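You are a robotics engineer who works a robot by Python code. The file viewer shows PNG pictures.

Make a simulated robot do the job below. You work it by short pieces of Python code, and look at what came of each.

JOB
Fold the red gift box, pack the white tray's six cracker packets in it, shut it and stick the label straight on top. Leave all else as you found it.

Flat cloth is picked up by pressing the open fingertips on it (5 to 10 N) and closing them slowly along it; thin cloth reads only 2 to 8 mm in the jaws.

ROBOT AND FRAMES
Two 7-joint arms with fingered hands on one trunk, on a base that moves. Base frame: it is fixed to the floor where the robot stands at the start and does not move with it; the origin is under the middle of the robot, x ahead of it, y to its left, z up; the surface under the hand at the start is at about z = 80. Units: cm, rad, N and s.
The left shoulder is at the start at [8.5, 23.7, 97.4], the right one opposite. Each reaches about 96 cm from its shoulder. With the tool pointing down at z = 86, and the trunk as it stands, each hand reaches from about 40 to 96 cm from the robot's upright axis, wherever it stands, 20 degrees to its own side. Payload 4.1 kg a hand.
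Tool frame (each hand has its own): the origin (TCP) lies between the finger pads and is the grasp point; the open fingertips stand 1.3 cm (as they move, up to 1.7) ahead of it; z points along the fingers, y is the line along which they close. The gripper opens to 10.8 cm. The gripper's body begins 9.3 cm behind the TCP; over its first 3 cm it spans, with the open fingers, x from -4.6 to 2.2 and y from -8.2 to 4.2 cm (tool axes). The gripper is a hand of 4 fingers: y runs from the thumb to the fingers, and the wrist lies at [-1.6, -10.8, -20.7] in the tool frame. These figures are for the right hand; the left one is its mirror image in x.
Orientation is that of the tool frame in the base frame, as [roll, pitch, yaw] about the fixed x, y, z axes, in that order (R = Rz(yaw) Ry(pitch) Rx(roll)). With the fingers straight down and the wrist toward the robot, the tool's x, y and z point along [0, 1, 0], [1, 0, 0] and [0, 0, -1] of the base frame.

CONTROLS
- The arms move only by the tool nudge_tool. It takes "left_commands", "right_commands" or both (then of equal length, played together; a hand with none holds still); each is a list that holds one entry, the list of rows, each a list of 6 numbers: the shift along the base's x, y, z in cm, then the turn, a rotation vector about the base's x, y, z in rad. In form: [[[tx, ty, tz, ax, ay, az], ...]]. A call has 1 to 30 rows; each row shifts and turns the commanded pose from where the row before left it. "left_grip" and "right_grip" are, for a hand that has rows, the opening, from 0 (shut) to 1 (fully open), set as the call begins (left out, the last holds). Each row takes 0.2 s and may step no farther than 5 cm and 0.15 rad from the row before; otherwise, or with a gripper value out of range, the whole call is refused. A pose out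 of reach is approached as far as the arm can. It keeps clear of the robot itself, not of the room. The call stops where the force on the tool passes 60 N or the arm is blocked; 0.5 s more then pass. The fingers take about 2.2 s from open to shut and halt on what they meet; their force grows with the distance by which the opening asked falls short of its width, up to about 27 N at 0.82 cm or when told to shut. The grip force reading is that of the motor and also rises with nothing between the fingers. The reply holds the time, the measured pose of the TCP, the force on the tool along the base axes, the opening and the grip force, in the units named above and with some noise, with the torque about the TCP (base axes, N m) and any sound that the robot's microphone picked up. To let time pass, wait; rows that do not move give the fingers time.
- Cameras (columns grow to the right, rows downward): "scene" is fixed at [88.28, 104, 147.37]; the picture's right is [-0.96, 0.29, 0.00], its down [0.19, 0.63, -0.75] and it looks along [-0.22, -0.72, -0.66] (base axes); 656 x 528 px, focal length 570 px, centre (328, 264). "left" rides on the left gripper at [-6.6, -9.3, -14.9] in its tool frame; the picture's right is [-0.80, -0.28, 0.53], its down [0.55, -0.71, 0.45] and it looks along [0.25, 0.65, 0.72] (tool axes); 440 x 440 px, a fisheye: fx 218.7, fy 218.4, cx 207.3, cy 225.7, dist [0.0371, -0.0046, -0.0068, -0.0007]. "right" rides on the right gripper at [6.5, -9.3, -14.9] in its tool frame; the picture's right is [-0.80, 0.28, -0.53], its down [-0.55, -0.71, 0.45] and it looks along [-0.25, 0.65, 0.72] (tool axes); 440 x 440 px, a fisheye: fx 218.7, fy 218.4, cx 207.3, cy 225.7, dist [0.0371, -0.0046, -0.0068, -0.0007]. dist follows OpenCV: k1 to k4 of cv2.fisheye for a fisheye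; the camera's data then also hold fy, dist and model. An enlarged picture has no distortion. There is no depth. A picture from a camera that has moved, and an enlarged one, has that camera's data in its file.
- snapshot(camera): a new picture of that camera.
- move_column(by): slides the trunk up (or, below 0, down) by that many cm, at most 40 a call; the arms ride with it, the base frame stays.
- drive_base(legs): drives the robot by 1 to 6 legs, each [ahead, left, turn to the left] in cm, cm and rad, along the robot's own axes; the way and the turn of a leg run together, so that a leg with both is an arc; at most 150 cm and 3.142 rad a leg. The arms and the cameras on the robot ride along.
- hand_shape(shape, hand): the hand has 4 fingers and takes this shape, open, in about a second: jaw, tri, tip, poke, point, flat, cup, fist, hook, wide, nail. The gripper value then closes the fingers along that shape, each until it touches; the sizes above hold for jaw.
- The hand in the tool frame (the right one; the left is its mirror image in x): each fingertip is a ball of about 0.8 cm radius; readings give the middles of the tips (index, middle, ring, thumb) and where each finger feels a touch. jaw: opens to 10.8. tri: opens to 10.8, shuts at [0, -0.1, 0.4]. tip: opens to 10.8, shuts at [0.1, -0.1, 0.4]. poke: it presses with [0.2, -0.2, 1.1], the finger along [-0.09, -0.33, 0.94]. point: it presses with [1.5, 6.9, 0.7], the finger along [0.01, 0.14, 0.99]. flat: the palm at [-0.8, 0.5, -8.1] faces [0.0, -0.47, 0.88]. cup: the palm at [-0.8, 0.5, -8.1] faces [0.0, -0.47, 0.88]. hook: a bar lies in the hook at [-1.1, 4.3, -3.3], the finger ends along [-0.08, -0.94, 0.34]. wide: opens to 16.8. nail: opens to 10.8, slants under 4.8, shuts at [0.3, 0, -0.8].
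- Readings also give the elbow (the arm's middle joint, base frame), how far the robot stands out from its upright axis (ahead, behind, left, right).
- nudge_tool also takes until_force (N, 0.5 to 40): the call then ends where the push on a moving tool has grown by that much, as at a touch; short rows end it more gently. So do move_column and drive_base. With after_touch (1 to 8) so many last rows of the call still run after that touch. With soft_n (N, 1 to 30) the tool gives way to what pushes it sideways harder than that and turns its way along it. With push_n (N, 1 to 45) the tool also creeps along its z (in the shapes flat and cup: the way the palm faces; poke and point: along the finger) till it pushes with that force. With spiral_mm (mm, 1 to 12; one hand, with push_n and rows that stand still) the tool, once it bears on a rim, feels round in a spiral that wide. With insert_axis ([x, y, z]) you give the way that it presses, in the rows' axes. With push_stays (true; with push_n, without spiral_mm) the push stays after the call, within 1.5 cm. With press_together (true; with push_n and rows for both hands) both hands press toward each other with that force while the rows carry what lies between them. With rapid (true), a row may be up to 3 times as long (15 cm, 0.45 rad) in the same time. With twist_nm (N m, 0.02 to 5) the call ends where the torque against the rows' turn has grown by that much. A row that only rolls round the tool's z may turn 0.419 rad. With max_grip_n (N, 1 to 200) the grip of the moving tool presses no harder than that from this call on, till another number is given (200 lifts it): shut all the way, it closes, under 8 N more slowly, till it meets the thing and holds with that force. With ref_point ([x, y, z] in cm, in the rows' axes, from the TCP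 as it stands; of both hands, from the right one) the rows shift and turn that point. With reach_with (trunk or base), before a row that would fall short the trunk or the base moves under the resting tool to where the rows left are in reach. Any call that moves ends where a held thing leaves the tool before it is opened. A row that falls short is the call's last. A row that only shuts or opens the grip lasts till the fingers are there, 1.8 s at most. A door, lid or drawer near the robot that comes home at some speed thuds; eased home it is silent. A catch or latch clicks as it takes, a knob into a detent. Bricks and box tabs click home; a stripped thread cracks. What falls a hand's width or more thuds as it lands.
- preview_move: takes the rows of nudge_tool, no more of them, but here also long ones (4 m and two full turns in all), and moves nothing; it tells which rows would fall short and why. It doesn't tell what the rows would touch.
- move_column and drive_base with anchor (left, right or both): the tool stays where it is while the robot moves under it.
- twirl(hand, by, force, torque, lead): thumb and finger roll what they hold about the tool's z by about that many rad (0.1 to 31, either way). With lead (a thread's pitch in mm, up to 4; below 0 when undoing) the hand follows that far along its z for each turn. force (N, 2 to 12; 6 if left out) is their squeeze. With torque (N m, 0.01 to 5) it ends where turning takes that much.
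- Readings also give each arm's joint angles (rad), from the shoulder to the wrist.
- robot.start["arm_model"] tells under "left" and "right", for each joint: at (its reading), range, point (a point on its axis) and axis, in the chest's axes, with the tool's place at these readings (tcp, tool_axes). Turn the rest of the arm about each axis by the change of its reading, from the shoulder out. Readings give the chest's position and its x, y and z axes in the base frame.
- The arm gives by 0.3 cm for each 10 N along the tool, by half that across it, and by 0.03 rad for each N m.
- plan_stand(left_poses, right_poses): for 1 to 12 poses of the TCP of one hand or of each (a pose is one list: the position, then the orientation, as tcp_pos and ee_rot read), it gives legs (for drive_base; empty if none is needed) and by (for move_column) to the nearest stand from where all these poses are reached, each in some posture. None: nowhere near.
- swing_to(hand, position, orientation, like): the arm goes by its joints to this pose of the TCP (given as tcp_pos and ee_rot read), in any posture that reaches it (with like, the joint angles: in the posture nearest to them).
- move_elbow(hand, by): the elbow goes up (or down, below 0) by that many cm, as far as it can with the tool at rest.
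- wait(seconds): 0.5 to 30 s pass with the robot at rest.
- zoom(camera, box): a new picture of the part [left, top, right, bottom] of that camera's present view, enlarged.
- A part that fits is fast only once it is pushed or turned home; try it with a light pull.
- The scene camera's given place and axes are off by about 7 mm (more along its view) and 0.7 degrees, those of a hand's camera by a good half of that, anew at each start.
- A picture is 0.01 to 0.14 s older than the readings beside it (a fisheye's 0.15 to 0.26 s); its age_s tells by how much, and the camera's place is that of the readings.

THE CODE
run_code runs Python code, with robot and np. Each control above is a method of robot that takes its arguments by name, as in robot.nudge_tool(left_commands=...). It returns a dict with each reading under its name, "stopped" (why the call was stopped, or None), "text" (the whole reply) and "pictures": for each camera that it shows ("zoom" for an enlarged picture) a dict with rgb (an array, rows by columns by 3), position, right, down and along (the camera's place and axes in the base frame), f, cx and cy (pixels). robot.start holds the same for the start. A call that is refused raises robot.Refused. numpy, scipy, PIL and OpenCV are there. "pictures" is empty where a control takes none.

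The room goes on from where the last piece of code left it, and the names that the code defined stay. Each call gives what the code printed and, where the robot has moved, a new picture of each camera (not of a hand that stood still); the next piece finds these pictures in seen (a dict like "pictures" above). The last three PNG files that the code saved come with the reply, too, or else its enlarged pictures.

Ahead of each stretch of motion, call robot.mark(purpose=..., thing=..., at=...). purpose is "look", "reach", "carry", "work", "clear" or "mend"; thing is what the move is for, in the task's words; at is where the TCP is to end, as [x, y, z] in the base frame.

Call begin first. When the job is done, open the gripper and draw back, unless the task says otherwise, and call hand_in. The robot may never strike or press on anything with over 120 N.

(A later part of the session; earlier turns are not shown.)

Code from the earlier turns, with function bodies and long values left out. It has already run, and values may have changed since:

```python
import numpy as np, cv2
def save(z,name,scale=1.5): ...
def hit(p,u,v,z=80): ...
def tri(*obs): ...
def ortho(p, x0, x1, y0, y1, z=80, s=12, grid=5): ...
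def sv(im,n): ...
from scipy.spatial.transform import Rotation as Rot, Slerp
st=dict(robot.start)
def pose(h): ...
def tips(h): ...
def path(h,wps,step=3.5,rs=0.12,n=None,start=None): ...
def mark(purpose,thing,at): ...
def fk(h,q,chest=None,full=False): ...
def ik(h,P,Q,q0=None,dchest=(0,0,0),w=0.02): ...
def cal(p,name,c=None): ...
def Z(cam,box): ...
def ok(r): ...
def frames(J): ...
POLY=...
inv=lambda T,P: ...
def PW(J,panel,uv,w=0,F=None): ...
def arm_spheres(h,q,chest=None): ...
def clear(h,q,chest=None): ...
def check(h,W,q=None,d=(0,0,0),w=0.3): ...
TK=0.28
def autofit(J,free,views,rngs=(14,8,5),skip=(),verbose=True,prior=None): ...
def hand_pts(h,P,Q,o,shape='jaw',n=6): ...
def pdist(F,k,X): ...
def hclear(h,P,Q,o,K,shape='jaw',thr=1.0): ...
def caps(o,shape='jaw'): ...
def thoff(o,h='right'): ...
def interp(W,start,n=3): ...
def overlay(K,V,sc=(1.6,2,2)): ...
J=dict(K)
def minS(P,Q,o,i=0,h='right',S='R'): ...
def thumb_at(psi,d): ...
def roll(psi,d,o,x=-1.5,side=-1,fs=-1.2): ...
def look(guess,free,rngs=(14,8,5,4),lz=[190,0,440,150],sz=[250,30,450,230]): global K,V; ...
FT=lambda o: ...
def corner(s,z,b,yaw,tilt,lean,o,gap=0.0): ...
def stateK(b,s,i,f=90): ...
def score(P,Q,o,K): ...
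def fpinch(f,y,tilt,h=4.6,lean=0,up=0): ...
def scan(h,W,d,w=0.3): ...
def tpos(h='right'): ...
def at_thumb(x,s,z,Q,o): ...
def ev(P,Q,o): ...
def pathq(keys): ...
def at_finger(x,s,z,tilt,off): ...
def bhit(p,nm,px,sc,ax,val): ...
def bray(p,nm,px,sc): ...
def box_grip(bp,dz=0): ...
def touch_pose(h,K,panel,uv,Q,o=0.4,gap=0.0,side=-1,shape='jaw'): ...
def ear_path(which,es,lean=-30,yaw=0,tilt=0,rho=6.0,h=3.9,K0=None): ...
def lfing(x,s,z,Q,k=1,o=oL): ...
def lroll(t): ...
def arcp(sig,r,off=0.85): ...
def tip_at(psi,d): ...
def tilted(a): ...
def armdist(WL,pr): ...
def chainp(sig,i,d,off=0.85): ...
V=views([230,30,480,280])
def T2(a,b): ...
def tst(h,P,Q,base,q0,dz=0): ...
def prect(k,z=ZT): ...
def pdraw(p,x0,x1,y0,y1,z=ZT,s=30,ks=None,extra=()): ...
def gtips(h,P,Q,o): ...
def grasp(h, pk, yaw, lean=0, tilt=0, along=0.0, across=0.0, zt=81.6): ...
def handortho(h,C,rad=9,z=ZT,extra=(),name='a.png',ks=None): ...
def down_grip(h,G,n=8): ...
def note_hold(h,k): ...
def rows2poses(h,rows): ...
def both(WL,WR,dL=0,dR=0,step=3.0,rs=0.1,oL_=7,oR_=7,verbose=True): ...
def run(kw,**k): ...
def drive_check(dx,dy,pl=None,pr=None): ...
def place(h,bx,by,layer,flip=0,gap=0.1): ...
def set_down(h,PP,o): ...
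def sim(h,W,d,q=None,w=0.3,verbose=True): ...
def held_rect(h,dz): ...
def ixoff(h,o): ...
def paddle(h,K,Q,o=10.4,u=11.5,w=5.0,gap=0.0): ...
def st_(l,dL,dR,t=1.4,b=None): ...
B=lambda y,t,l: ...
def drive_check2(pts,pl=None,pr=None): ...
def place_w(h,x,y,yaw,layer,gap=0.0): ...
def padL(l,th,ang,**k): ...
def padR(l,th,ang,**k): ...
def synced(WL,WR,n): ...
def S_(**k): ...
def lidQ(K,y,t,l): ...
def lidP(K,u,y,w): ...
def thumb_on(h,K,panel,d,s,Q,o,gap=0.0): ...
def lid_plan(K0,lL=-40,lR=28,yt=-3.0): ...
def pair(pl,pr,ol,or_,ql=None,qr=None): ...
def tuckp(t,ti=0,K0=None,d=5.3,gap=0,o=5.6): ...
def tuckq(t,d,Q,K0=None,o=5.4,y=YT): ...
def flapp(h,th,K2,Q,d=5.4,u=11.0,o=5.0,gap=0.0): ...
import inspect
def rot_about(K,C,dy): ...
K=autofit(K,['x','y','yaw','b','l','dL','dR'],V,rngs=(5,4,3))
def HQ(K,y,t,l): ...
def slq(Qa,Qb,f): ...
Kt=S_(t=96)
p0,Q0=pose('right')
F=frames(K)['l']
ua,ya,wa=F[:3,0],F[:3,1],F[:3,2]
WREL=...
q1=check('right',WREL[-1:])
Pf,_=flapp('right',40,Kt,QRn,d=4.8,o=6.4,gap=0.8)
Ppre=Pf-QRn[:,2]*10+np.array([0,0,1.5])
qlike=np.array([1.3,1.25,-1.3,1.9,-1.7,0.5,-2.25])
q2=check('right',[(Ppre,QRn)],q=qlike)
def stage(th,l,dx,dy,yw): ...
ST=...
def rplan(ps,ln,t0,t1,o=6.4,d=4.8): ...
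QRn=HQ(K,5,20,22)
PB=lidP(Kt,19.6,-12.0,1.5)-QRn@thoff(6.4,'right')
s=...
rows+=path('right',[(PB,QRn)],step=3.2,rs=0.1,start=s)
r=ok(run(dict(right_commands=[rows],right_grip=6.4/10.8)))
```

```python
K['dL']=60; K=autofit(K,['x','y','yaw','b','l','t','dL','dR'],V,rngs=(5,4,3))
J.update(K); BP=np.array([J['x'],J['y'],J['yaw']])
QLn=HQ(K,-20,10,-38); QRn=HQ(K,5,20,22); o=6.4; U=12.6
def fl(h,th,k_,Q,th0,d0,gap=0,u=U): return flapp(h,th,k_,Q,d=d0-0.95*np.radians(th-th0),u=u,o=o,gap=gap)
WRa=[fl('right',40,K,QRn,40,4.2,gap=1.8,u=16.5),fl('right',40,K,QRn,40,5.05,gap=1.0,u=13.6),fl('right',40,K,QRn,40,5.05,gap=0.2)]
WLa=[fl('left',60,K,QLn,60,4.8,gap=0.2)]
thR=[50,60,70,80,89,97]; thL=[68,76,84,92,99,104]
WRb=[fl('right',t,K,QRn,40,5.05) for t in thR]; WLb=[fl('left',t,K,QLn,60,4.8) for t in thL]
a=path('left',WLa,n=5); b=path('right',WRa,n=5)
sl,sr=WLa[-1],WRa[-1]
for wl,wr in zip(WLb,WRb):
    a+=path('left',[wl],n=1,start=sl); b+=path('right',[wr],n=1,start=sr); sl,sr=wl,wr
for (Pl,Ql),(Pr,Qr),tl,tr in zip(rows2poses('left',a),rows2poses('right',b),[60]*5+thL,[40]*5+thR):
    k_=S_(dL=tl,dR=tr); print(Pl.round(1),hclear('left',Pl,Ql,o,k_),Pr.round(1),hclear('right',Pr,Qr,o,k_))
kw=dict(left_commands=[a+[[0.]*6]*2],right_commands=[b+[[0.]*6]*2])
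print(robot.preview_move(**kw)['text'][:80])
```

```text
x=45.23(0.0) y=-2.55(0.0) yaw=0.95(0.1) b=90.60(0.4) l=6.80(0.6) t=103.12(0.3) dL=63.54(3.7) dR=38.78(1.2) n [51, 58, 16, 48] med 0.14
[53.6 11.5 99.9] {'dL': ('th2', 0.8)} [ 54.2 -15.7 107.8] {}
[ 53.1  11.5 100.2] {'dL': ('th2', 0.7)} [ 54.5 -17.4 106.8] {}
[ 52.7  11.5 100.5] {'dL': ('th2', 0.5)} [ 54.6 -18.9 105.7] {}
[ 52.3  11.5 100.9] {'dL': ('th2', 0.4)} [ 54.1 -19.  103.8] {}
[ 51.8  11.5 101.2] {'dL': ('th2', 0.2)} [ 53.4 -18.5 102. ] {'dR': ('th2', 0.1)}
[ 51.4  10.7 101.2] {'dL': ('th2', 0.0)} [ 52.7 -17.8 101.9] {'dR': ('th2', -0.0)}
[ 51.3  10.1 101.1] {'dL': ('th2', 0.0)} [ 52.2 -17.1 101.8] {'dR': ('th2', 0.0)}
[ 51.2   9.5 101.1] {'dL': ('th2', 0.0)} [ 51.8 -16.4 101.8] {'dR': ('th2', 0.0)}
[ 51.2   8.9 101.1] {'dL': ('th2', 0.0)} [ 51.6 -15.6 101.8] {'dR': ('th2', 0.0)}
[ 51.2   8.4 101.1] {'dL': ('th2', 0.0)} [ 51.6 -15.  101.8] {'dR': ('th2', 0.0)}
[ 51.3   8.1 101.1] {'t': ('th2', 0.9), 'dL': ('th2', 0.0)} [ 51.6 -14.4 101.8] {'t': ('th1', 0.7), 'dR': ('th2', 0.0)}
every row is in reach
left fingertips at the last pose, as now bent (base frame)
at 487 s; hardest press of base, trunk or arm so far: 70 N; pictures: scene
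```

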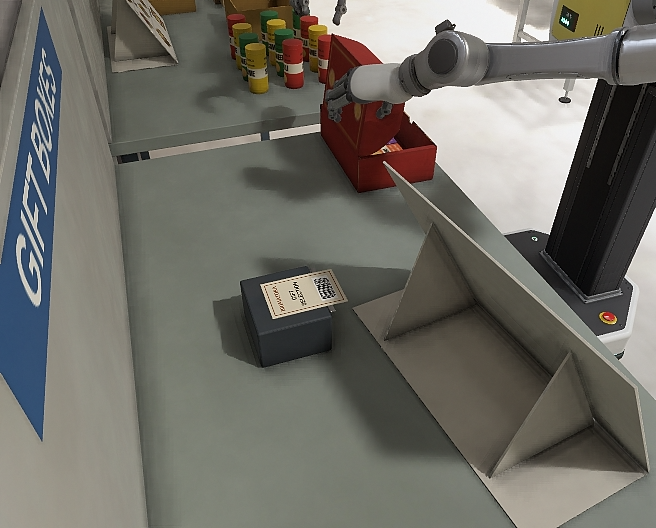

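```python
mark('work','both dust flaps of the lid',WRb[-1][0])
r=ok(run(kw))
look(dict(K,dL=102,dR=95),['x','y','yaw','l','t','dL','dR'],lz=[150,170,420,440])
print(inv(frames(K)['dL'],np.array(tips('left'))))
print(inv(frames(K)['dR'],np.array(tips('right'))))
```

```text
t 490.1 stopped: None
  left p [51.16, 8.0, 100.97] rot [2.947, 0.598, 1.121] F [-0.5, 2.6, 1.1] T [0.01, 0.02, -0.05] open 6.48 ff 0.0
  right p [51.76, -14.31, 101.56] rot [2.779, -0.33, 1.803] F [0.6, -1.9, -0.5] T [-0.05, -0.02, 0.07] open 6.31 ff 0.0
  | left_mean force: [-0.32, 2.34, 0.06]
  | left_touch: [-, -, -, [-0.01, -3.67, 0.72]]
  | right_mean force: [-0.59, -2.53, 0.03]
  | right_touch: [-, -, -, [0.22, -3.87, 0.53]]
  | left joints allow a turn about the tool's z of: [0.175, -2.967]
  | right joints allow a turn about the tool's z of: [6.283, -2.618]
  | hardest press of base, trunk or arm so far: 70 N
  | stops so far: 1
x=45.23(0.0) y=-2.62(0.0) yaw=1.00(0.1) l=7.36(0.1) t=102.83(0.4) dL=102.95(1.0) dR=91.02(3.3) n [85, 90, 43, 93] med 0.35
[[29.76  9.81  4.09]
 [28.72  9.02  2.91]
 [27.87  8.01  1.49]
 [28.81 15.8  -1.05]]
[[ 30.73  -8.41   1.4 ]
 [ 30.15  -7.95  -0.31]
 [ 29.88  -7.78  -1.99]
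 [ 28.87 -15.78  -0.69]]
at 490 s; hardest press of base, trunk or arm so far: 70 N; pictures: scene, right, left, a.png, b.png, c.png
```

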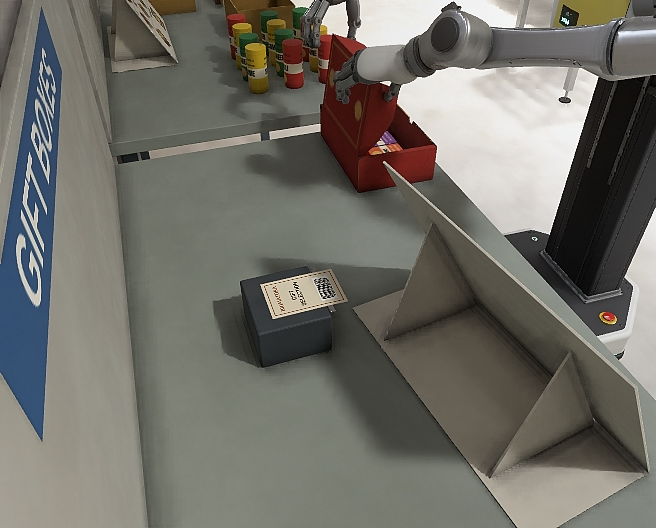

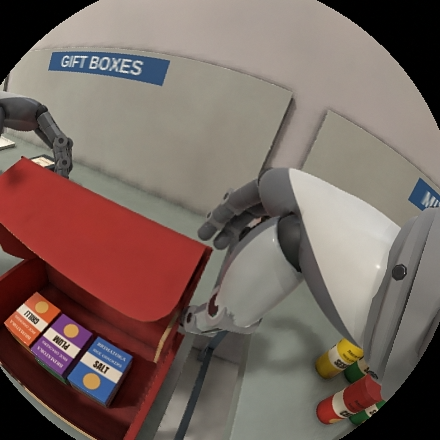

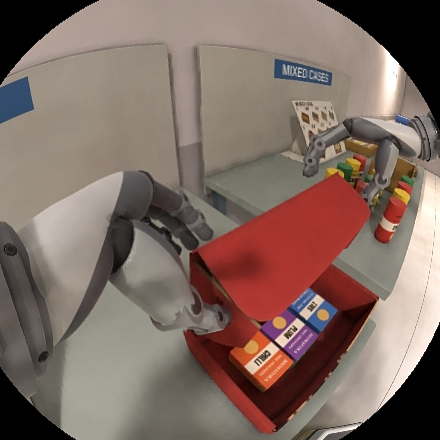

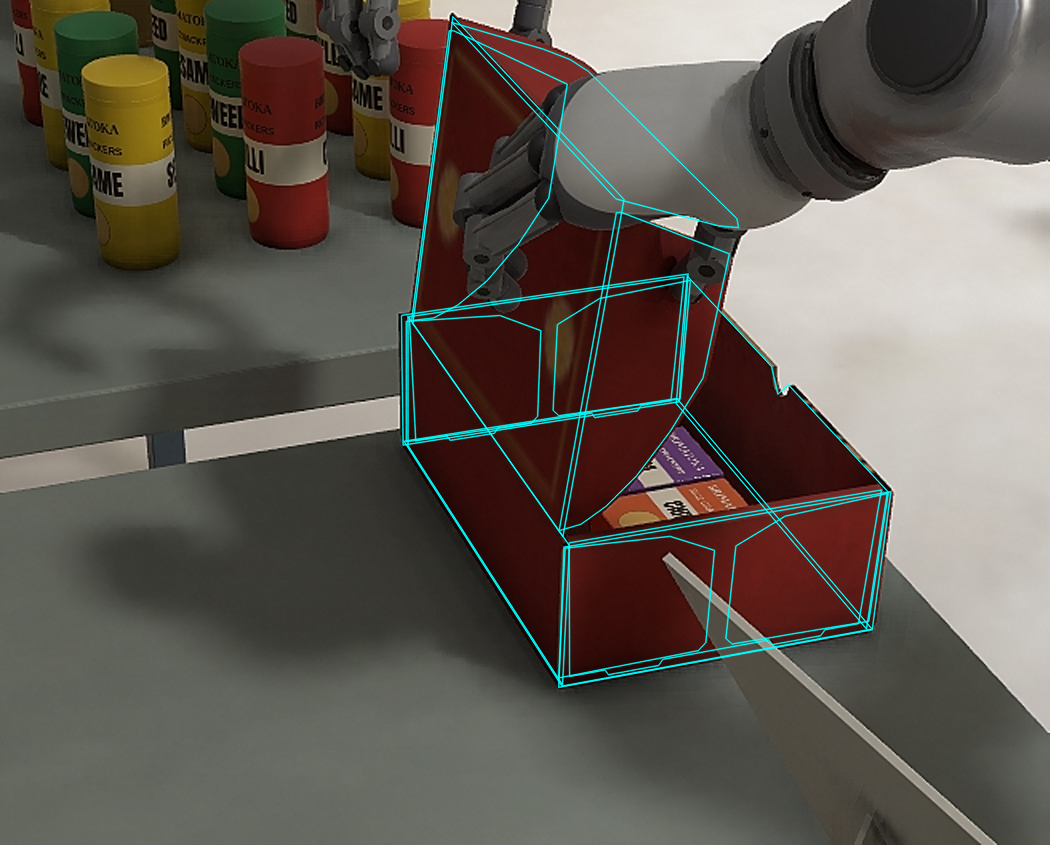

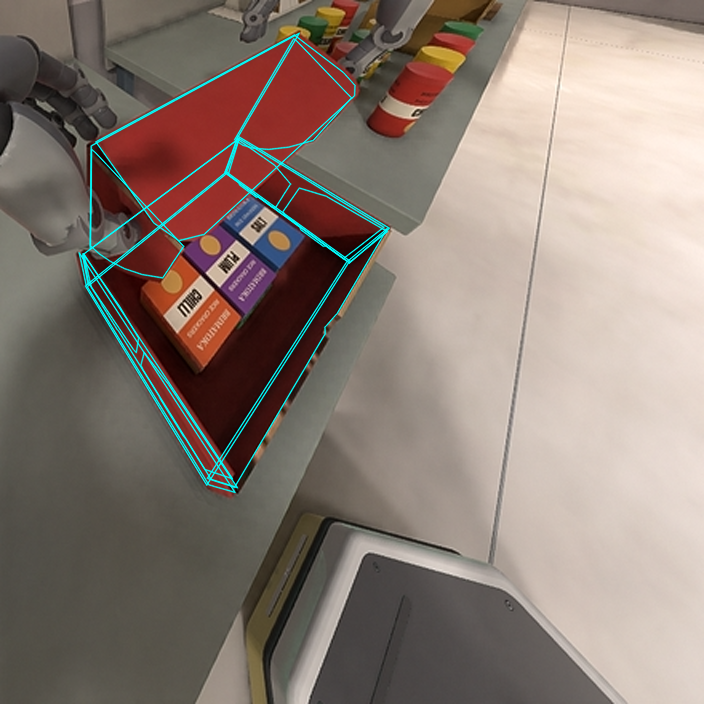

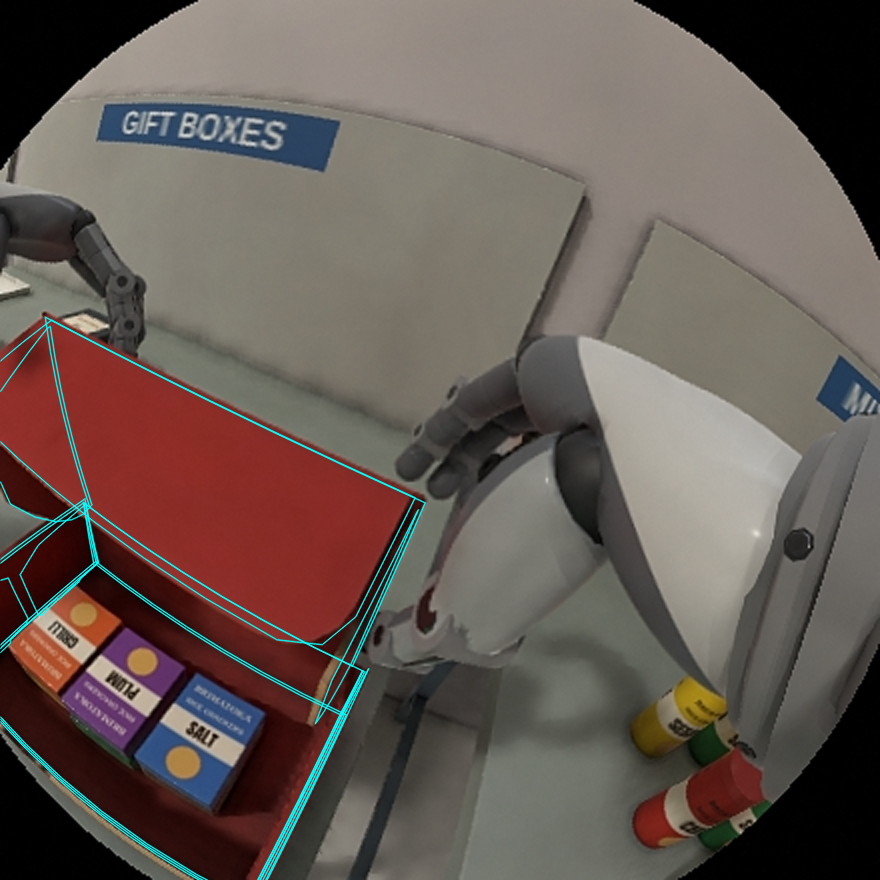

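```python
J.update(K); J['dR']=96; K['dR']=96; BP=np.array([J['x'],J['y'],J['yaw']])
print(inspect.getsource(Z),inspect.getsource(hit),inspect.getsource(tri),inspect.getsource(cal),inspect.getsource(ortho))
zl=Z('scene',[230,250,370,375]); save(zl,'a.png',1.6); print(zl['rgb'].shape)
zl2=Z('scene',[290,260,360,325]); save(zl2,'b.png',1.6)
zr=Z('right',[10,140,80,200]); save(zr,'c.png',1.6)
```

```text
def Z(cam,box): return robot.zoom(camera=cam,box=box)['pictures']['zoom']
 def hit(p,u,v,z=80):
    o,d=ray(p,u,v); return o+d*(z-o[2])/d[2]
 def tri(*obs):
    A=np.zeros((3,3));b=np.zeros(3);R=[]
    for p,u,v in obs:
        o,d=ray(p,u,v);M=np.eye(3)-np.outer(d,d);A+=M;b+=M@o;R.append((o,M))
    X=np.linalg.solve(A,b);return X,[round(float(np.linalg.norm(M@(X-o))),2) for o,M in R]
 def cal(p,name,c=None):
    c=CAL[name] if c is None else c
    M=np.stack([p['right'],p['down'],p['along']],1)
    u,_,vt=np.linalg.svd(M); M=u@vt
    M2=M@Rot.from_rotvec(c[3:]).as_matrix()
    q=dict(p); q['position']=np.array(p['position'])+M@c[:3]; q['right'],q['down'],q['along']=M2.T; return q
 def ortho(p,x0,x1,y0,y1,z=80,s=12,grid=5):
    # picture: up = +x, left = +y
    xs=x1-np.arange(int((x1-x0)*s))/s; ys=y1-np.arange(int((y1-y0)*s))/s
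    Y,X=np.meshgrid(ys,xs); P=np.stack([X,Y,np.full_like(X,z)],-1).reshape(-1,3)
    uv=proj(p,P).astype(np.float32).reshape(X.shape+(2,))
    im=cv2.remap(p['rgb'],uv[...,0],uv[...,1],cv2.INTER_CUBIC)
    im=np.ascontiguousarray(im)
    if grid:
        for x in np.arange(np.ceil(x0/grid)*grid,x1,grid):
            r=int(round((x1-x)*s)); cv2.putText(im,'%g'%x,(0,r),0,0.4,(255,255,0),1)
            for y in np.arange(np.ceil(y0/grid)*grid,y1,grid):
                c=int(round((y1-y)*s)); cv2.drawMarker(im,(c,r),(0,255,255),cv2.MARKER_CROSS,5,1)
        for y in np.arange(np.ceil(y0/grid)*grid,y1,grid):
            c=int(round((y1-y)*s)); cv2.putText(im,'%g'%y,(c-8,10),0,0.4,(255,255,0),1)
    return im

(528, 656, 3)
at 490 s; hardest press of base, trunk or arm so far: 70 N; pictures: a.png, b.png, c.png
```

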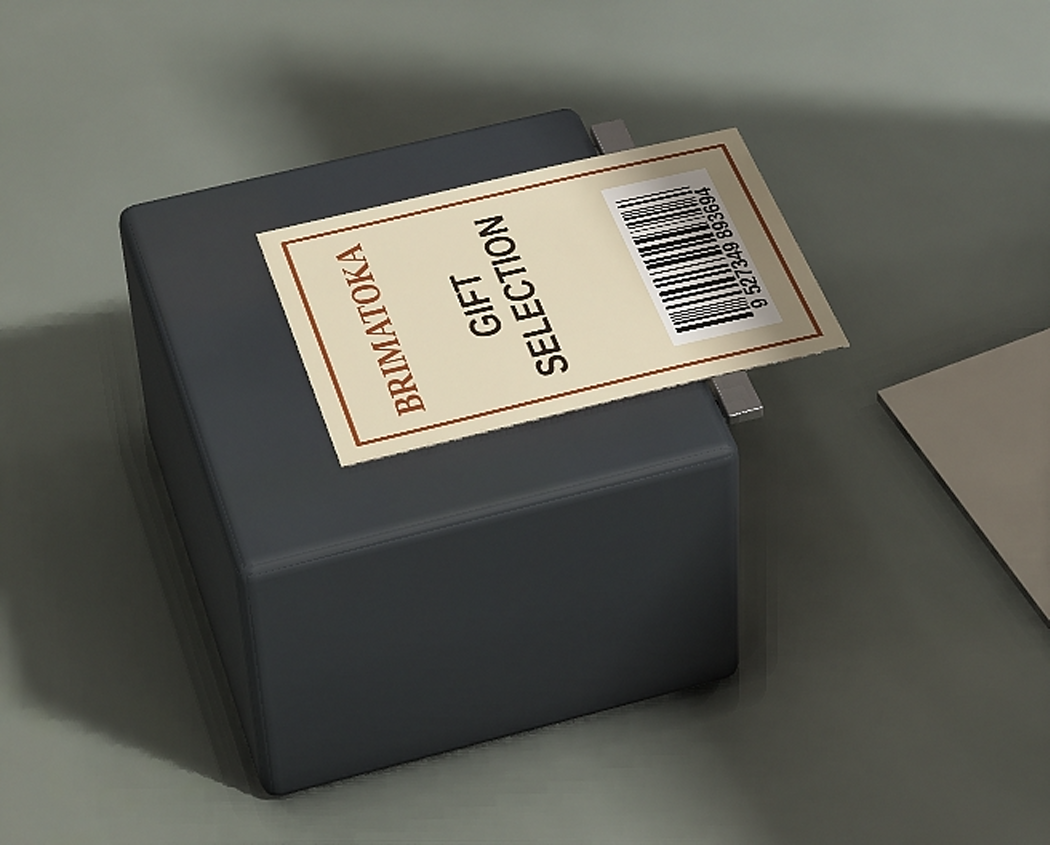

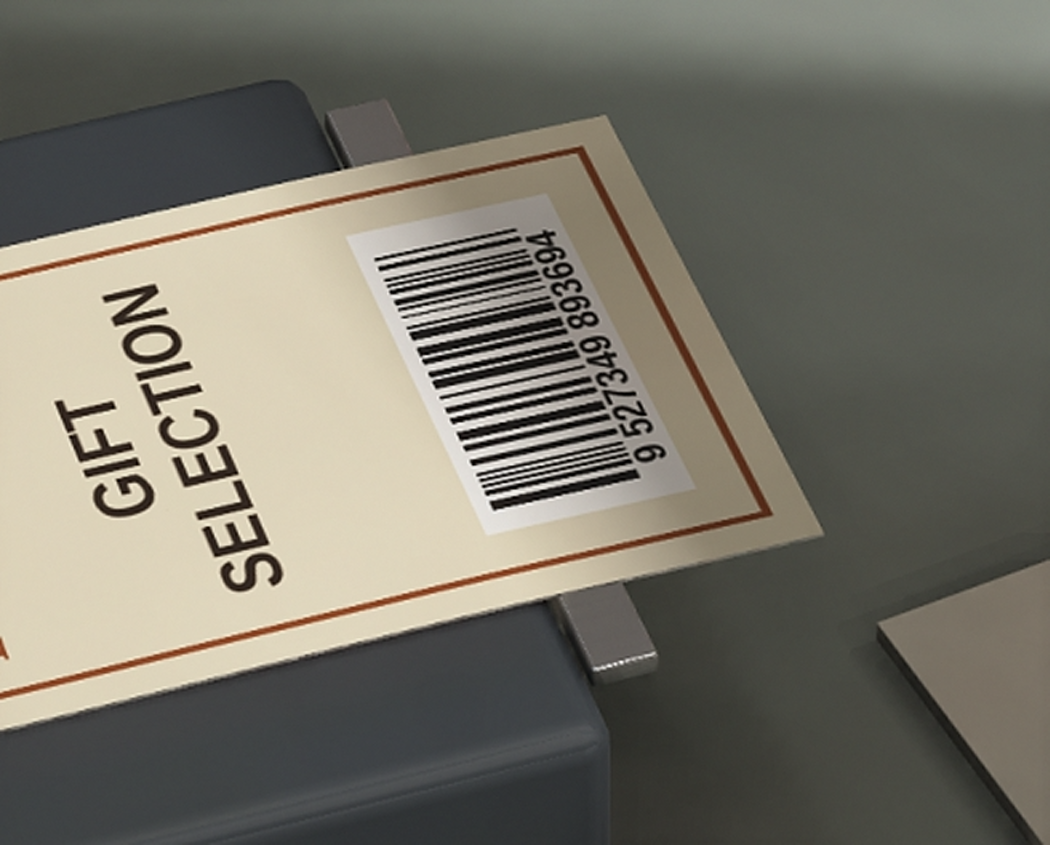

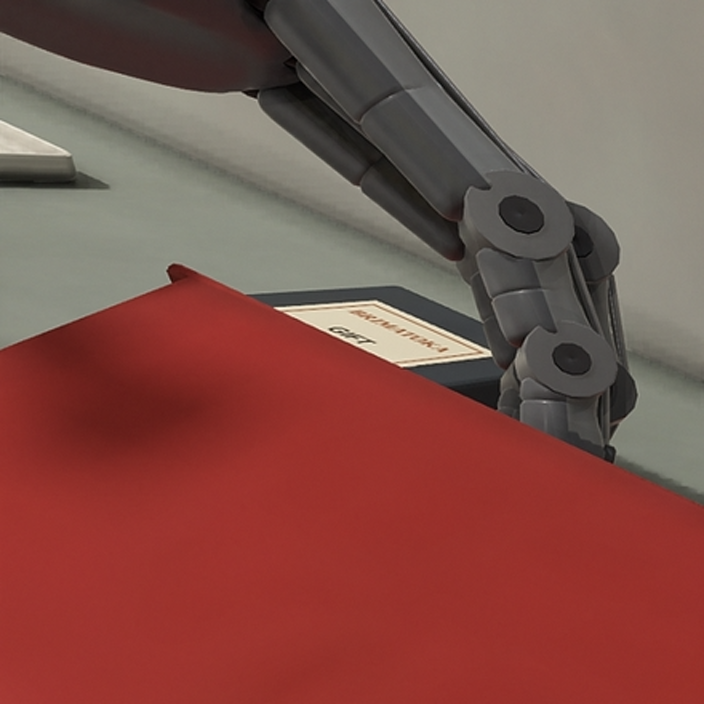

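```python
cs=cal(zl,'scene'); cr=cal(zr,'right'); s=1.6
# dispenser vertical edges
for nm,b,t in (('back-left',(272,797),(247,572)),('front-left',(737,672),(735,448))):
    B0=hit(cs,b[0]/s,b[1]/s,80); 
    zs=np.arange(84,94,0.05); e=[np.linalg.norm(hit(cs,t[0]/s,t[1]/s,z)[:2]-B0[:2]) for z in zs]; print(nm,B0.round(1),zs[np.argmin(e)],min(e))
print('tri back-left',tri((cs,341/s,465/s),(cr,378/s,300/s)))
for z in (87.5,88,88.5,89):
    C=np.array([hit(cs,u/s,v/s,z) for u,v in [(257,234),(341,465),(849,346),(736,128)]])
    print(z,C[:,:2].round(2).tolist(),np.linalg.norm(C-np.roll(C,-1,0),axis=1).round(2))
print([hit(cs,u/s,v/s,88).round(1) for u,v in [(590,125),(622,120),(763,407),(730,416),(120,212),(572,110),(247,572),(735,448)]])
print('card base corner',hit(cs,877/s,392/s,80.3))
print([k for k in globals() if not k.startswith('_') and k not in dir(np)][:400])
```

```text
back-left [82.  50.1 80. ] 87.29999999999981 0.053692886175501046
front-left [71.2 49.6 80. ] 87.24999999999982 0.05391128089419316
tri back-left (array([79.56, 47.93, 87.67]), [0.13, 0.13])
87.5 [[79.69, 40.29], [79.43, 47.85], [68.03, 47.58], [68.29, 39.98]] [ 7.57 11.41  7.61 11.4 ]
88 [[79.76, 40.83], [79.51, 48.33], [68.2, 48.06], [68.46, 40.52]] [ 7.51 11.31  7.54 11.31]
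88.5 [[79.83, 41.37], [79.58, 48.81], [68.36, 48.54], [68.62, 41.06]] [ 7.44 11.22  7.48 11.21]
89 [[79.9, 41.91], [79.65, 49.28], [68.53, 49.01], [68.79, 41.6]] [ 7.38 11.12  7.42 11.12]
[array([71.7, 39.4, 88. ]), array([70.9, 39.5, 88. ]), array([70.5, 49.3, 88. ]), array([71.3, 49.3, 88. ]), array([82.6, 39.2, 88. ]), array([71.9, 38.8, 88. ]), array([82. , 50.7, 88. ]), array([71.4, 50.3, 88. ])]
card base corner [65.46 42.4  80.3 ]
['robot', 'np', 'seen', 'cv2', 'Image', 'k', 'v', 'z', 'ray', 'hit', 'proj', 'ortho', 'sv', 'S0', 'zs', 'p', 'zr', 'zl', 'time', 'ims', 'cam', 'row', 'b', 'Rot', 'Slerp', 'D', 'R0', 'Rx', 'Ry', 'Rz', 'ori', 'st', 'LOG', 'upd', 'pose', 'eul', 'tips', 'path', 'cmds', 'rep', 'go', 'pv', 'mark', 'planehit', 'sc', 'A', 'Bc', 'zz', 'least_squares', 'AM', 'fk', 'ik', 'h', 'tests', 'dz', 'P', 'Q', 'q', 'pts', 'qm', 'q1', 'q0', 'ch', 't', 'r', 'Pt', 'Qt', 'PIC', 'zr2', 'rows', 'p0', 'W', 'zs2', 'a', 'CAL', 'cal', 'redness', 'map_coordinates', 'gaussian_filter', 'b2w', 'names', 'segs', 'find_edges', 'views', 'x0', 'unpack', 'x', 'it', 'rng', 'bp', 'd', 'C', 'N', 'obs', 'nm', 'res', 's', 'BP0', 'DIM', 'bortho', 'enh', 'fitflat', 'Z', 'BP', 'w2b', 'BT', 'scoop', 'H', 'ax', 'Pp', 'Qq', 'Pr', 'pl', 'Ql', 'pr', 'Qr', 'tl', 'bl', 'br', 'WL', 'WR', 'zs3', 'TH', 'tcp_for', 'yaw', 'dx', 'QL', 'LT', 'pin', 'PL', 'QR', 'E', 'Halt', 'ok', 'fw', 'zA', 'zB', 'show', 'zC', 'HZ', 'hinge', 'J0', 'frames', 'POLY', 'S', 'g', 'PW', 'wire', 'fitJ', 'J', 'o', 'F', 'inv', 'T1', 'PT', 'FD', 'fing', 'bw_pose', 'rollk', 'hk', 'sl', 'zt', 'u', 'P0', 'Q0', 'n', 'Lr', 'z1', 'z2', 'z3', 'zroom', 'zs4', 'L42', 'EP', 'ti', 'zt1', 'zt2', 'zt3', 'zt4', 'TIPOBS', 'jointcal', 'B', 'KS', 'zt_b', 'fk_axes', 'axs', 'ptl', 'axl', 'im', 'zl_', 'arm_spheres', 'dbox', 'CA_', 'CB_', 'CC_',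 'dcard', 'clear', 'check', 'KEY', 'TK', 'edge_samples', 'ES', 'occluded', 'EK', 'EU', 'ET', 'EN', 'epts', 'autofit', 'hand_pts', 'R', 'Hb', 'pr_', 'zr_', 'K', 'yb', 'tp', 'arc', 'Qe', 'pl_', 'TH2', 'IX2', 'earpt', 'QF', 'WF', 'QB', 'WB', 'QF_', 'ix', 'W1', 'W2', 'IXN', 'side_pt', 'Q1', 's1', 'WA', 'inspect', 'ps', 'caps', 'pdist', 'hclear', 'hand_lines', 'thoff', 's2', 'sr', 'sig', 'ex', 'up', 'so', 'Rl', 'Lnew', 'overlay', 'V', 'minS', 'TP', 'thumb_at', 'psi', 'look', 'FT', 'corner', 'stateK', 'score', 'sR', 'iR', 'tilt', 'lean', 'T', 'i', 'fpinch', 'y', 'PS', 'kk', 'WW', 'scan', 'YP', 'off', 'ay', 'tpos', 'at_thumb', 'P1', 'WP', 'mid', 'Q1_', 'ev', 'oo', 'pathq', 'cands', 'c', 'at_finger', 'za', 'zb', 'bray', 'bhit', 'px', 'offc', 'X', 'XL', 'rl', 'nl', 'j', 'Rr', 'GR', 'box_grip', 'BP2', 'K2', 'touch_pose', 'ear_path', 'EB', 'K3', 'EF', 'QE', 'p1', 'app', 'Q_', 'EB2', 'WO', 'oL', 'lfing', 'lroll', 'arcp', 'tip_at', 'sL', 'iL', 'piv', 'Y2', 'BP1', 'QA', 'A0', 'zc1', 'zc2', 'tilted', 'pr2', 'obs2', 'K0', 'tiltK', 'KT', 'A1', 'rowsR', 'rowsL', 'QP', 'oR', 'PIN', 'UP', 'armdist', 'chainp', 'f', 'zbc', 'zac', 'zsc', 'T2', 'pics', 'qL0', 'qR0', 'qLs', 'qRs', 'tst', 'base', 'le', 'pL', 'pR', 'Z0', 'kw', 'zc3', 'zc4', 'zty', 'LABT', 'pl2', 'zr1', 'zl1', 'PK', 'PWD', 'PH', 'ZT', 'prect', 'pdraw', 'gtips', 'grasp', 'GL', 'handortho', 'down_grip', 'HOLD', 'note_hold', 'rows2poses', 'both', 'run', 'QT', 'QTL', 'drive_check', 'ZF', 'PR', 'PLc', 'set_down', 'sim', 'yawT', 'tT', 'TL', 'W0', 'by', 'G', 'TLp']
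at 490 s; hardest press of base, trunk or arm so far: 70 N; pictures: none, as the robot has not moved
```

```python
for n_ in ['zc1','zc2','zc3','zc4','zbc','zac','zsc']:
    print(n_,globals()[n_]['rgb'].shape,np.round(globals()[n_]['position'],0))
ims=[cv2.resize(globals()[n_]['rgb'],(660,660)) for n_ in ['zc1','zc2','zc3','zc4']]
sv(np.vstack([np.hstack(ims[:2]),np.hstack(ims[2:])]),'a.png')
zl3=Z('scene',[262,292,352,325]); save(zl3,'b.png',2.0)
```

```text
zc1 (440, 440, 3) [ 28.  37. 102.]
zc2 (440, 440, 3) [ 28.  37. 102.]
zc3 (440, 440, 3) [ 37.  75. 120.]
zc4 (440, 440, 3) [ 37.  75. 120.]
zbc (440, 440, 3) [37. 18. 98.]
zac (440, 440, 3) [37. 18. 98.]
zsc (528, 656, 3) [ 88. 104. 147.]
at 490 s; hardest press of base, trunk or arm so far: 70 N; pictures: a.png, b.png
```

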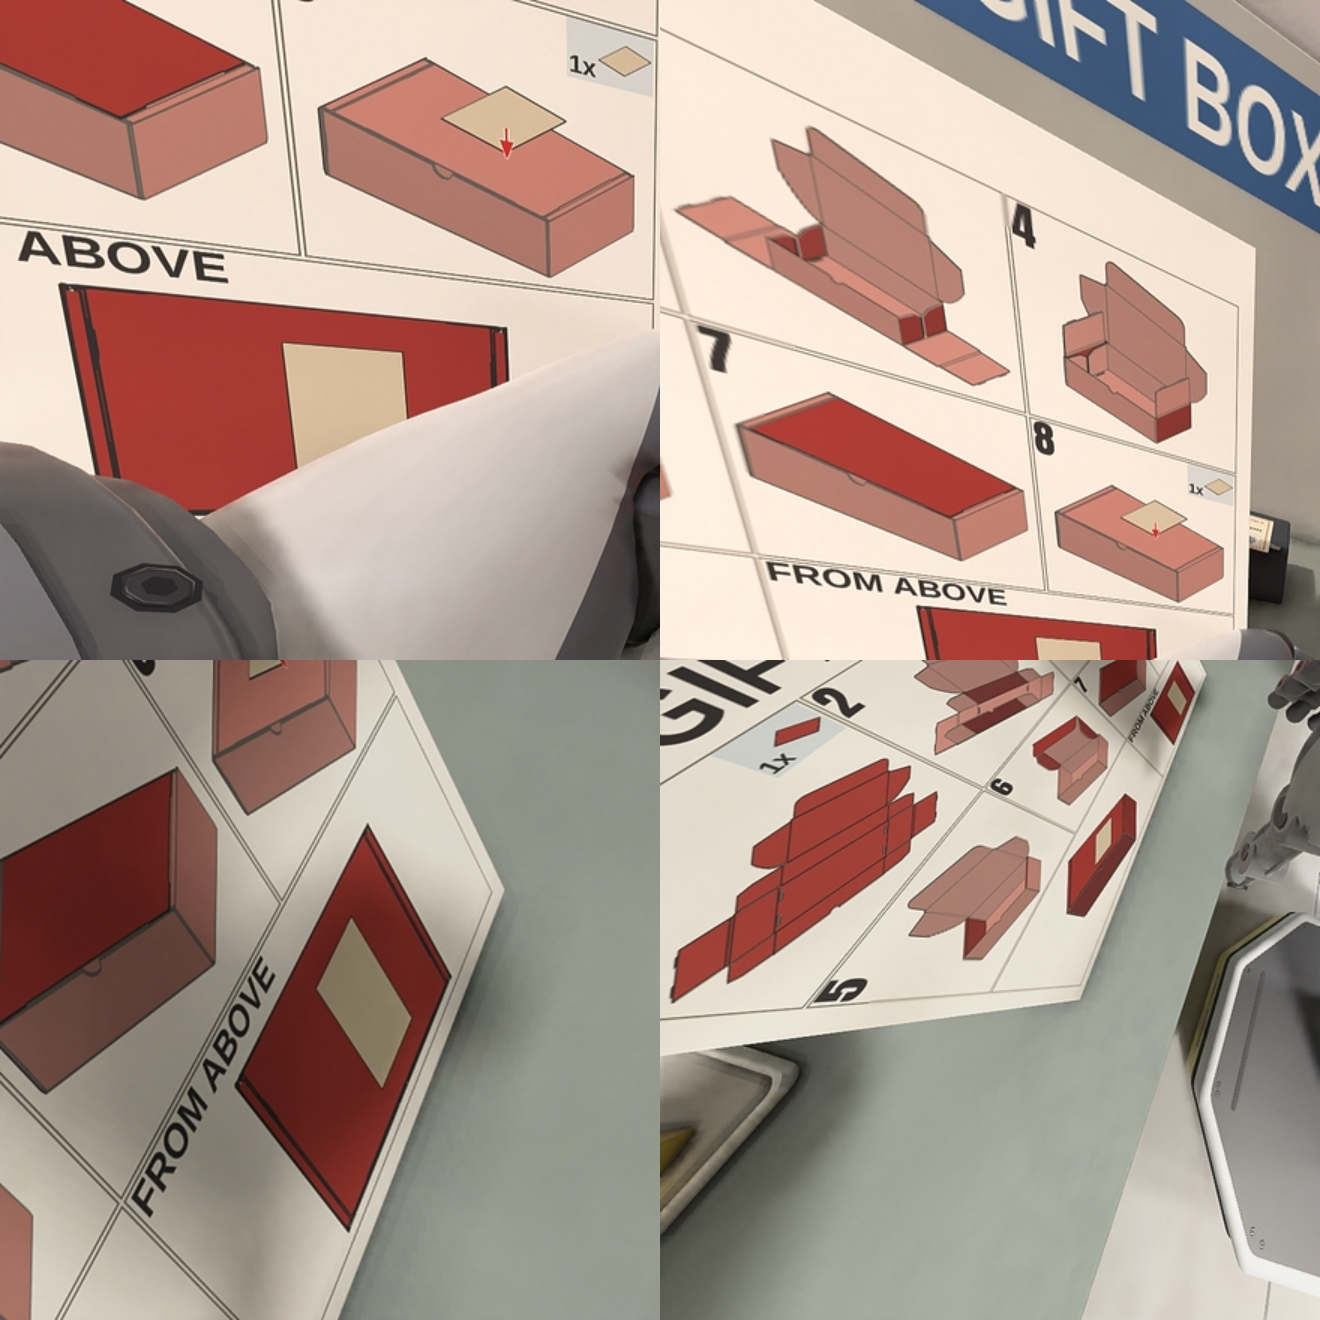

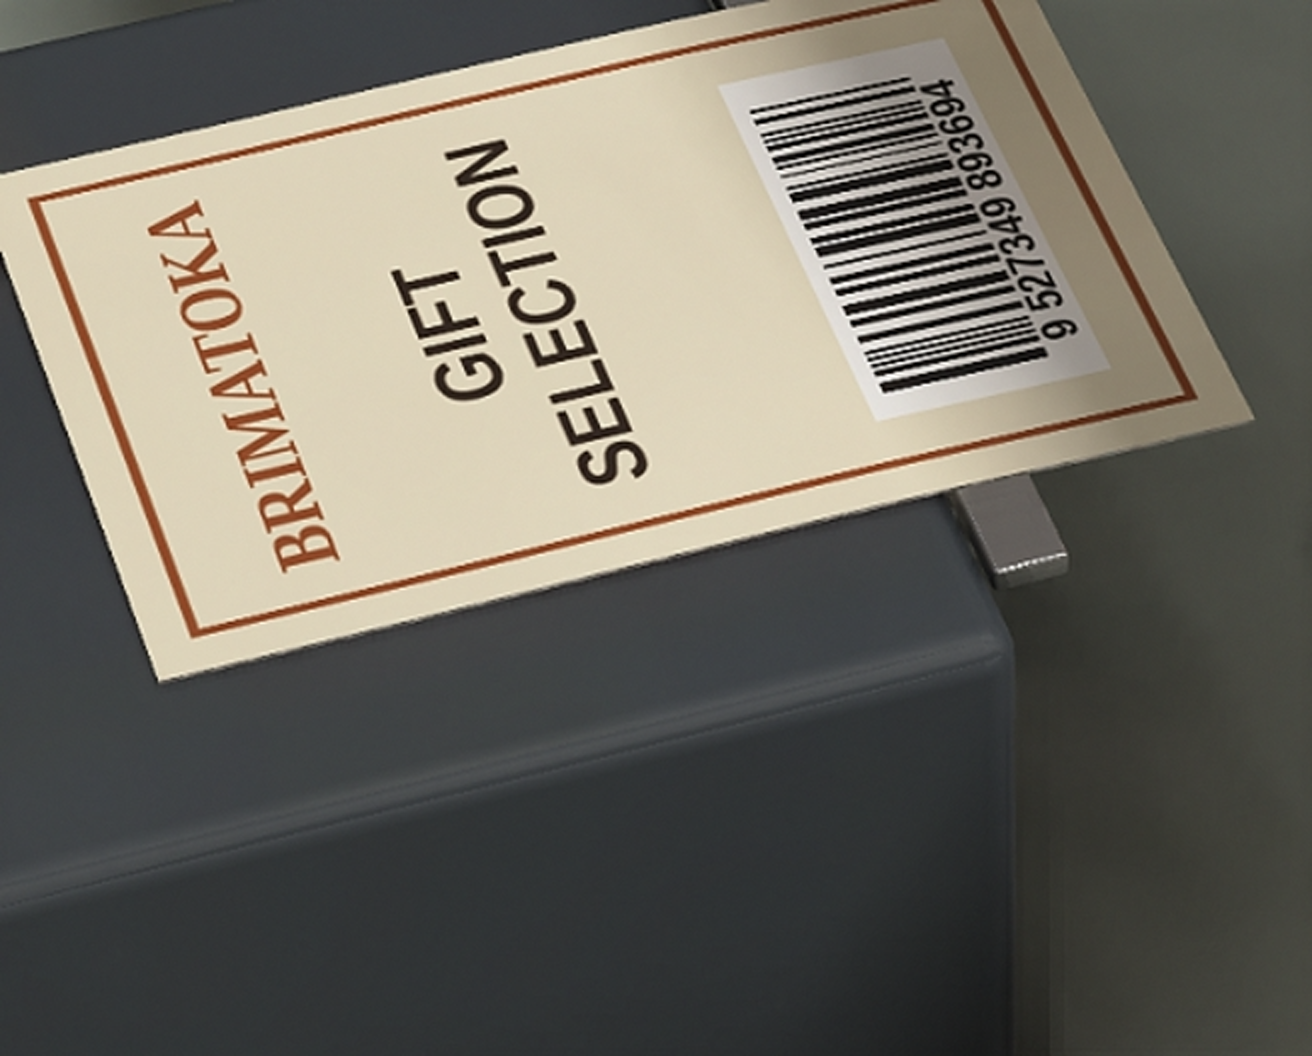

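```python
Fl=frames(K)['l']
pL,QL0=pose('left'); pR,QR0=pose('right')
tL=np.array(tips('left'))[3]; tR=np.array(tips('right'))[3]
offL=QL0.T@(tL-pL); offR=QR0.T@(tR-pR); cL=inv(Fl,tL[None])[0]; cR=inv(Fl,tR[None])[0]; print(cL,cR,offL,offR)
hax=Fl[:3,1]
def lower(al,dtl,dtr,du=0):
    k_=dict(K); k_['l']=180-al-K['b']; F=frames(k_)['l']
    out=[]
    for c,off,Q,dt in ((cL,offL,QL0,dtl),(cR,offR,QR0,dtr)):
        Qn=Rot.from_rotvec(-hax*np.radians(dt)).as_matrix()@Q
        X=F[:3,:3]@(c+[du,0,0])+F[:3,3]; out.append((X-Qn@off,Qn))
    return k_,out[0],out[1]
a0=180-K['b']-K['l']; print(a0)
for dtl,dtr in ((5,5),(10,10),(15,15),(20,20)):
    k_,wl,wr=lower(28,dtl,dtr); print(dtl,hclear('left',*wl,6.45,k_,thr=1.5),hclear('right',*wr,6.35,k_,thr=1.5))
ALS=np.linspace(a0,28,10)[1:]
pl_=[lower(al,12*f,12*f,-0.15*f) for al,f in zip(ALS,np.linspace(0,1,10)[1:])]
check('left',[p[1] for p in pl_[::2]]); check('right',[p[2] for p in pl_[::2]])
kw=synced([p[1] for p in pl_],[p[2] for p in pl_],1)
print(robot.preview_move(**kw)['text'][:80])
for al in (28,26,25,24,22):
    k_=lower(al,0,0)[0]; tp=PW(k_,'t',[[40.1,0,0],[40.1,0,-TK]]); print(al,inv(frames(k_)['f'],tp).round(2).tolist())
print(POLY['f'])
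```

```text
[28.81 11.99  3.78] [ 28.87 -12.45   3.66] [ 0.42 -3.85  0.32] [-0.45 -3.93  0.22]
82.03861119743429
5 {'l': ('ri3', -0.3), 't': ('th1', 1.4), 'dL': ('th2', -0.0)} {'l': ('th0', 0.9), 't': ('th1', 0.7), 'dR': ('th2', -0.2), 'sR': ('th2', 1.5)}
10 {'l': ('ri3', 0.3), 't': ('th1', 1.3), 'dL': ('th2', -0.0)} {'l': ('th0', 1.2), 't': ('th1', 0.6), 'dR': ('th2', -0.2), 'sR': ('th2', 1.5)}
15 {'l': ('mi3', 0.8), 't': ('th1', 1.3), 'dL': ('th2', -0.0)} {'l': ('th0', 1.5), 't': ('th1', 0.6), 'dR': ('th2', -0.2), 'sR': ('th2', 1.5)}
20 {'l': ('mi3', 1.2), 't': ('th1', 1.2), 'dL': ('th2', -0.0), 'sL': ('th2', 1.5)} {'t': ('th1', 0.6), 'dR': ('th2', -0.2), 'sR': ('th2', 1.5)}
[ 49.92   7.98 100.38] err 0.0 [ 1.32  1.23 -1.42  2.07  1.04 -0.37  1.31] elb [ 19.  50. 120.] wr [ 41.  25. 114.] {'tubes': 58.6, 'table': 24.5, 'card': 20.6}
[47.7   7.94 98.84] err 0.0 [ 1.17  1.24 -1.32  2.14  0.82 -0.41  1.41] elb [ 18.  52. 116.] wr [ 39.  25. 112.] {'tubes': 58.2, 'table': 22.1, 'card': 21.9}
[45.87  7.91 96.88] err 0.0 [ 1.02  1.23 -1.24  2.19  0.63 -0.44  1.47] elb [ 16.  52. 113.] wr [ 36.  25. 110.] {'tubes': 57.7, 'table': 19.2, 'card': 22.8}
[44.51  7.89 94.61] err 0.0 [ 0.89  1.21 -1.18  2.21  0.47 -0.45  1.5 ] elb [ 15.  53. 110.] wr [ 34.  25. 107.] {'tubes': 57.2, 'table': 16.2, 'card': 23.1}
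[43.69  7.88 92.12] err 0.0 [ 0.77  1.16 -1.13  2.2   0.34 -0.45  1.5 ] elb [ 14.  53. 106.] wr [ 33.  25. 104.] {'tubes': 56.8, 'table': 13.1, 'card': 22.9}
[ 50.5  -14.33 100.98] err 0.0 [ 1.92  1.14 -1.92  2.02 -2.57  0.58 -1.14] elb [ 21. -48. 134.] wr [ 35. -25. 115.] {'tubes': 24.8, 'table': 26.0, 'card': 57.7}
[ 48.23 -14.37  99.46] err 0.0 [ 1.84  1.17 -1.85  2.14 -2.72  0.71 -1.07] elb [ 20. -50. 132.] wr [ 32. -25. 113.] {'tubes': 23.7, 'table': 24.2, 'card': 57.8}
[ 46.35 -14.4   97.53] err 0.0 [ 1.64  1.2  -1.68  2.23 -2.81  0.82 -1.13] elb [ 20. -52. 127.] wr [ 29. -25. 110.] {'tubes': 22.8, 'table': 21.9, 'card': 57.8}
[ 44.94 -14.42  95.26] err 0.0 [ 1.18  1.21 -1.2   2.27 -2.81  0.91 -1.43] elb [ 18. -56. 116.] wr [ 27. -25. 107.] {'tubes': 20.2, 'table': 19.4, 'card': 57.7}
[ 44.07 -14.43  92.78] err 0.0 [ 0.7   1.06 -0.72  2.27 -2.81  0.94 -1.82] elb [ 14. -56. 103.] wr [ 26. -25. 103.] {'tubes': 14.8, 'table': 16.5, 'card': 57.4}
every row is in reach
left fingertips at the last pose, as now bent (base frame)
28 [[-16.95, -0.0, 0.49], [-17.02, 0.0, 0.22]]
26 [[-16.38, -0.0, 0.47], [-16.45, -0.0, 0.2]]
25 [[-16.1, -0.0, 0.46], [-16.16, -0.0, 0.19]]
24 [[-15.81, -0.0, 0.46], [-15.87, 0.0, 0.19]]
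22 [[-15.25, -0.0, 0.48], [-15.3, -0.0, 0.2]]
[(-8.45, -12.95), (-16.36, -12.95), (-16.36, -1.1), (-15.3, 0), (-16.36, 1.1), (-16.36, 12.95), (-8.45, 12.95)]
at 490 s; hardest press of base, trunk or arm so far: 70 N; pictures: scene
```

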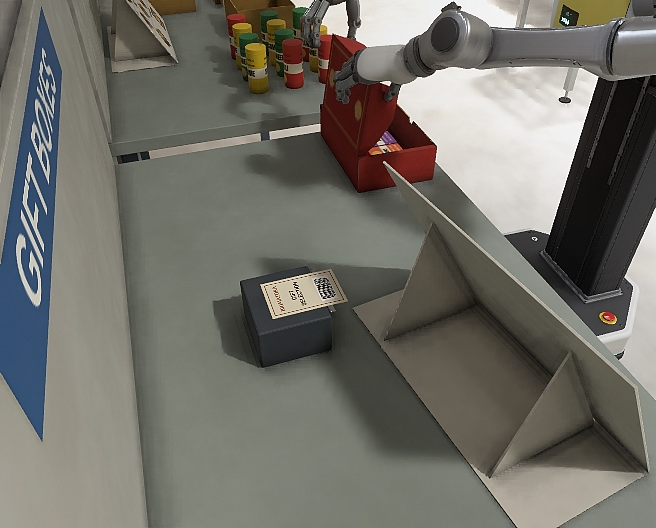

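```python
for dtr in (-4,0,4):
    pl_=[lower(al,11*f,dtr*f,-0.15*f) for al,f in zip(ALS,np.linspace(0,1,10)[1:])]
    print(dtr,hclear('right',*pl_[-1][2],6.35,pl_[-1][0],thr=1.5)); check('right',[p[2] for p in pl_[::2]])
print(st['right_joint angles'])
```

```text
-4 {'l': ('mi3', 0.4), 't': ('th1', 0.9), 'dR': ('th2', -0.2), 'sR': ('th2', 1.4)}
[ 50.56 -14.33 100.87] err 0.0 [ 1.95  1.12 -1.96  1.99 -2.52  0.54 -1.17] elb [ 21. -48. 134.] wr [ 35. -25. 115.] {'tubes': 25.1, 'table': 26.1, 'card': 57.6}
[ 48.39 -14.37  99.14] err 0.0 [ 1.91  1.14 -1.93  2.07 -2.57  0.6  -1.13] elb [ 21. -49. 133.] wr [ 33. -25. 114.] {'tubes': 24.3, 'table': 24.4, 'card': 57.6}
[ 46.63 -14.39  96.99] err 0.0 [ 1.85  1.15 -1.91  2.12 -2.62  0.65 -1.09] elb [ 21. -49. 132.] wr [ 32. -25. 112.] {'tubes': 23.4, 'table': 22.3, 'card': 57.5}
[ 45.34 -14.41  94.52] err 0.0 [ 1.79  1.14 -1.89  2.16 -2.68  0.69 -1.06] elb [ 21. -50. 130.] wr [ 31. -25. 110.] {'tubes': 22.3, 'table': 19.9, 'card': 57.2}
[ 44.59 -14.42  91.83] err 0.0 [ 1.72  1.12 -1.87  2.17 -2.74  0.72 -1.03] elb [ 22. -50. 128.] wr [ 30. -25. 107.] {'tubes': 21.0, 'table': 17.2, 'card': 56.8}
0 {'l': ('th0', 0.7), 't': ('th1', 0.8), 'dR': ('th2', -0.2), 'sR': ('th2', 1.4)}
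[ 50.54 -14.33 100.9 ] err 0.0 [ 1.94  1.13 -1.95  2.   -2.53  0.55 -1.16] elb [ 21. -48. 134.] wr [ 35. -25. 115.] {'tubes': 25.0, 'table': 26.1, 'card': 57.6}
[ 48.35 -14.37  99.22] err 0.0 [ 1.89  1.15 -1.91  2.09 -2.61  0.63 -1.11] elb [ 21. -49. 133.] wr [ 33. -25. 113.] {'tubes': 24.2, 'table': 24.4, 'card': 57.7}
[ 46.57 -14.39  97.13] err 0.0 [ 1.82  1.16 -1.88  2.15 -2.69  0.7  -1.07] elb [ 21. -50. 131.] wr [ 31. -25. 111.] {'tubes': 23.2, 'table': 22.3, 'card': 57.6}
[ 45.26 -14.41  94.71] err 0.0 [ 1.75  1.15 -1.85  2.2  -2.77  0.75 -1.03] elb [ 21. -50. 129.] wr [ 30. -25. 109.] {'tubes': 22.1, 'table': 19.9, 'card': 57.3}
[ 44.49 -14.42  92.08] err 0.0 [ 1.61  1.15 -1.76  2.21 -2.81  0.8  -1.08] elb [ 22. -51. 126.] wr [ 29. -25. 106.] {'tubes': 21.0, 'table': 17.2, 'card': 56.9}
4 {'l': ('th0', 0.8), 't': ('th1', 0.7), 'dR': ('th2', -0.2), 'sR': ('th2', 1.4)}
[ 50.53 -14.33 100.93] err 0.0 [ 1.93  1.13 -1.94  2.01 -2.55  0.56 -1.15] elb [ 21. -48. 134.] wr [ 35. -25. 115.] {'tubes': 24.9, 'table': 26.0, 'card': 57.7}
[ 48.31 -14.37  99.3 ] err 0.0 [ 1.87  1.16 -1.89  2.11 -2.64  0.65 -1.1 ] elb [ 21. -49. 133.] wr [ 33. -25. 113.] {'tubes': 24.0, 'table': 24.3, 'card': 57.7}
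[ 46.5  -14.4   97.26] err 0.0 [ 1.8   1.16 -1.85  2.18 -2.75  0.74 -1.05] elb [ 21. -50. 131.] wr [ 30. -25. 111.] {'tubes': 23.0, 'table': 22.2, 'card': 57.7}
[ 45.16 -14.42  94.9 ] err 0.0 [ 1.65  1.18 -1.74  2.23 -2.81  0.82 -1.09] elb [ 21. -52. 127.] wr [ 29. -25. 108.] {'tubes': 22.0, 'table': 19.7, 'card': 57.4}
[ 44.36 -14.43  92.32] err 0.0 [ 1.33  1.19 -1.44  2.24 -2.81  0.87 -1.29] elb [ 20. -54. 119.] wr [ 28. -25. 105.] {'tubes': 21.0, 'table': 17.1, 'card': 57.1}
[1.972, 1.124, -1.97, 1.972, -2.496, 0.52, -1.182]
at 490 s; hardest press of base, trunk or arm so far: 70 N; pictures: none, as the robot has not moved
```

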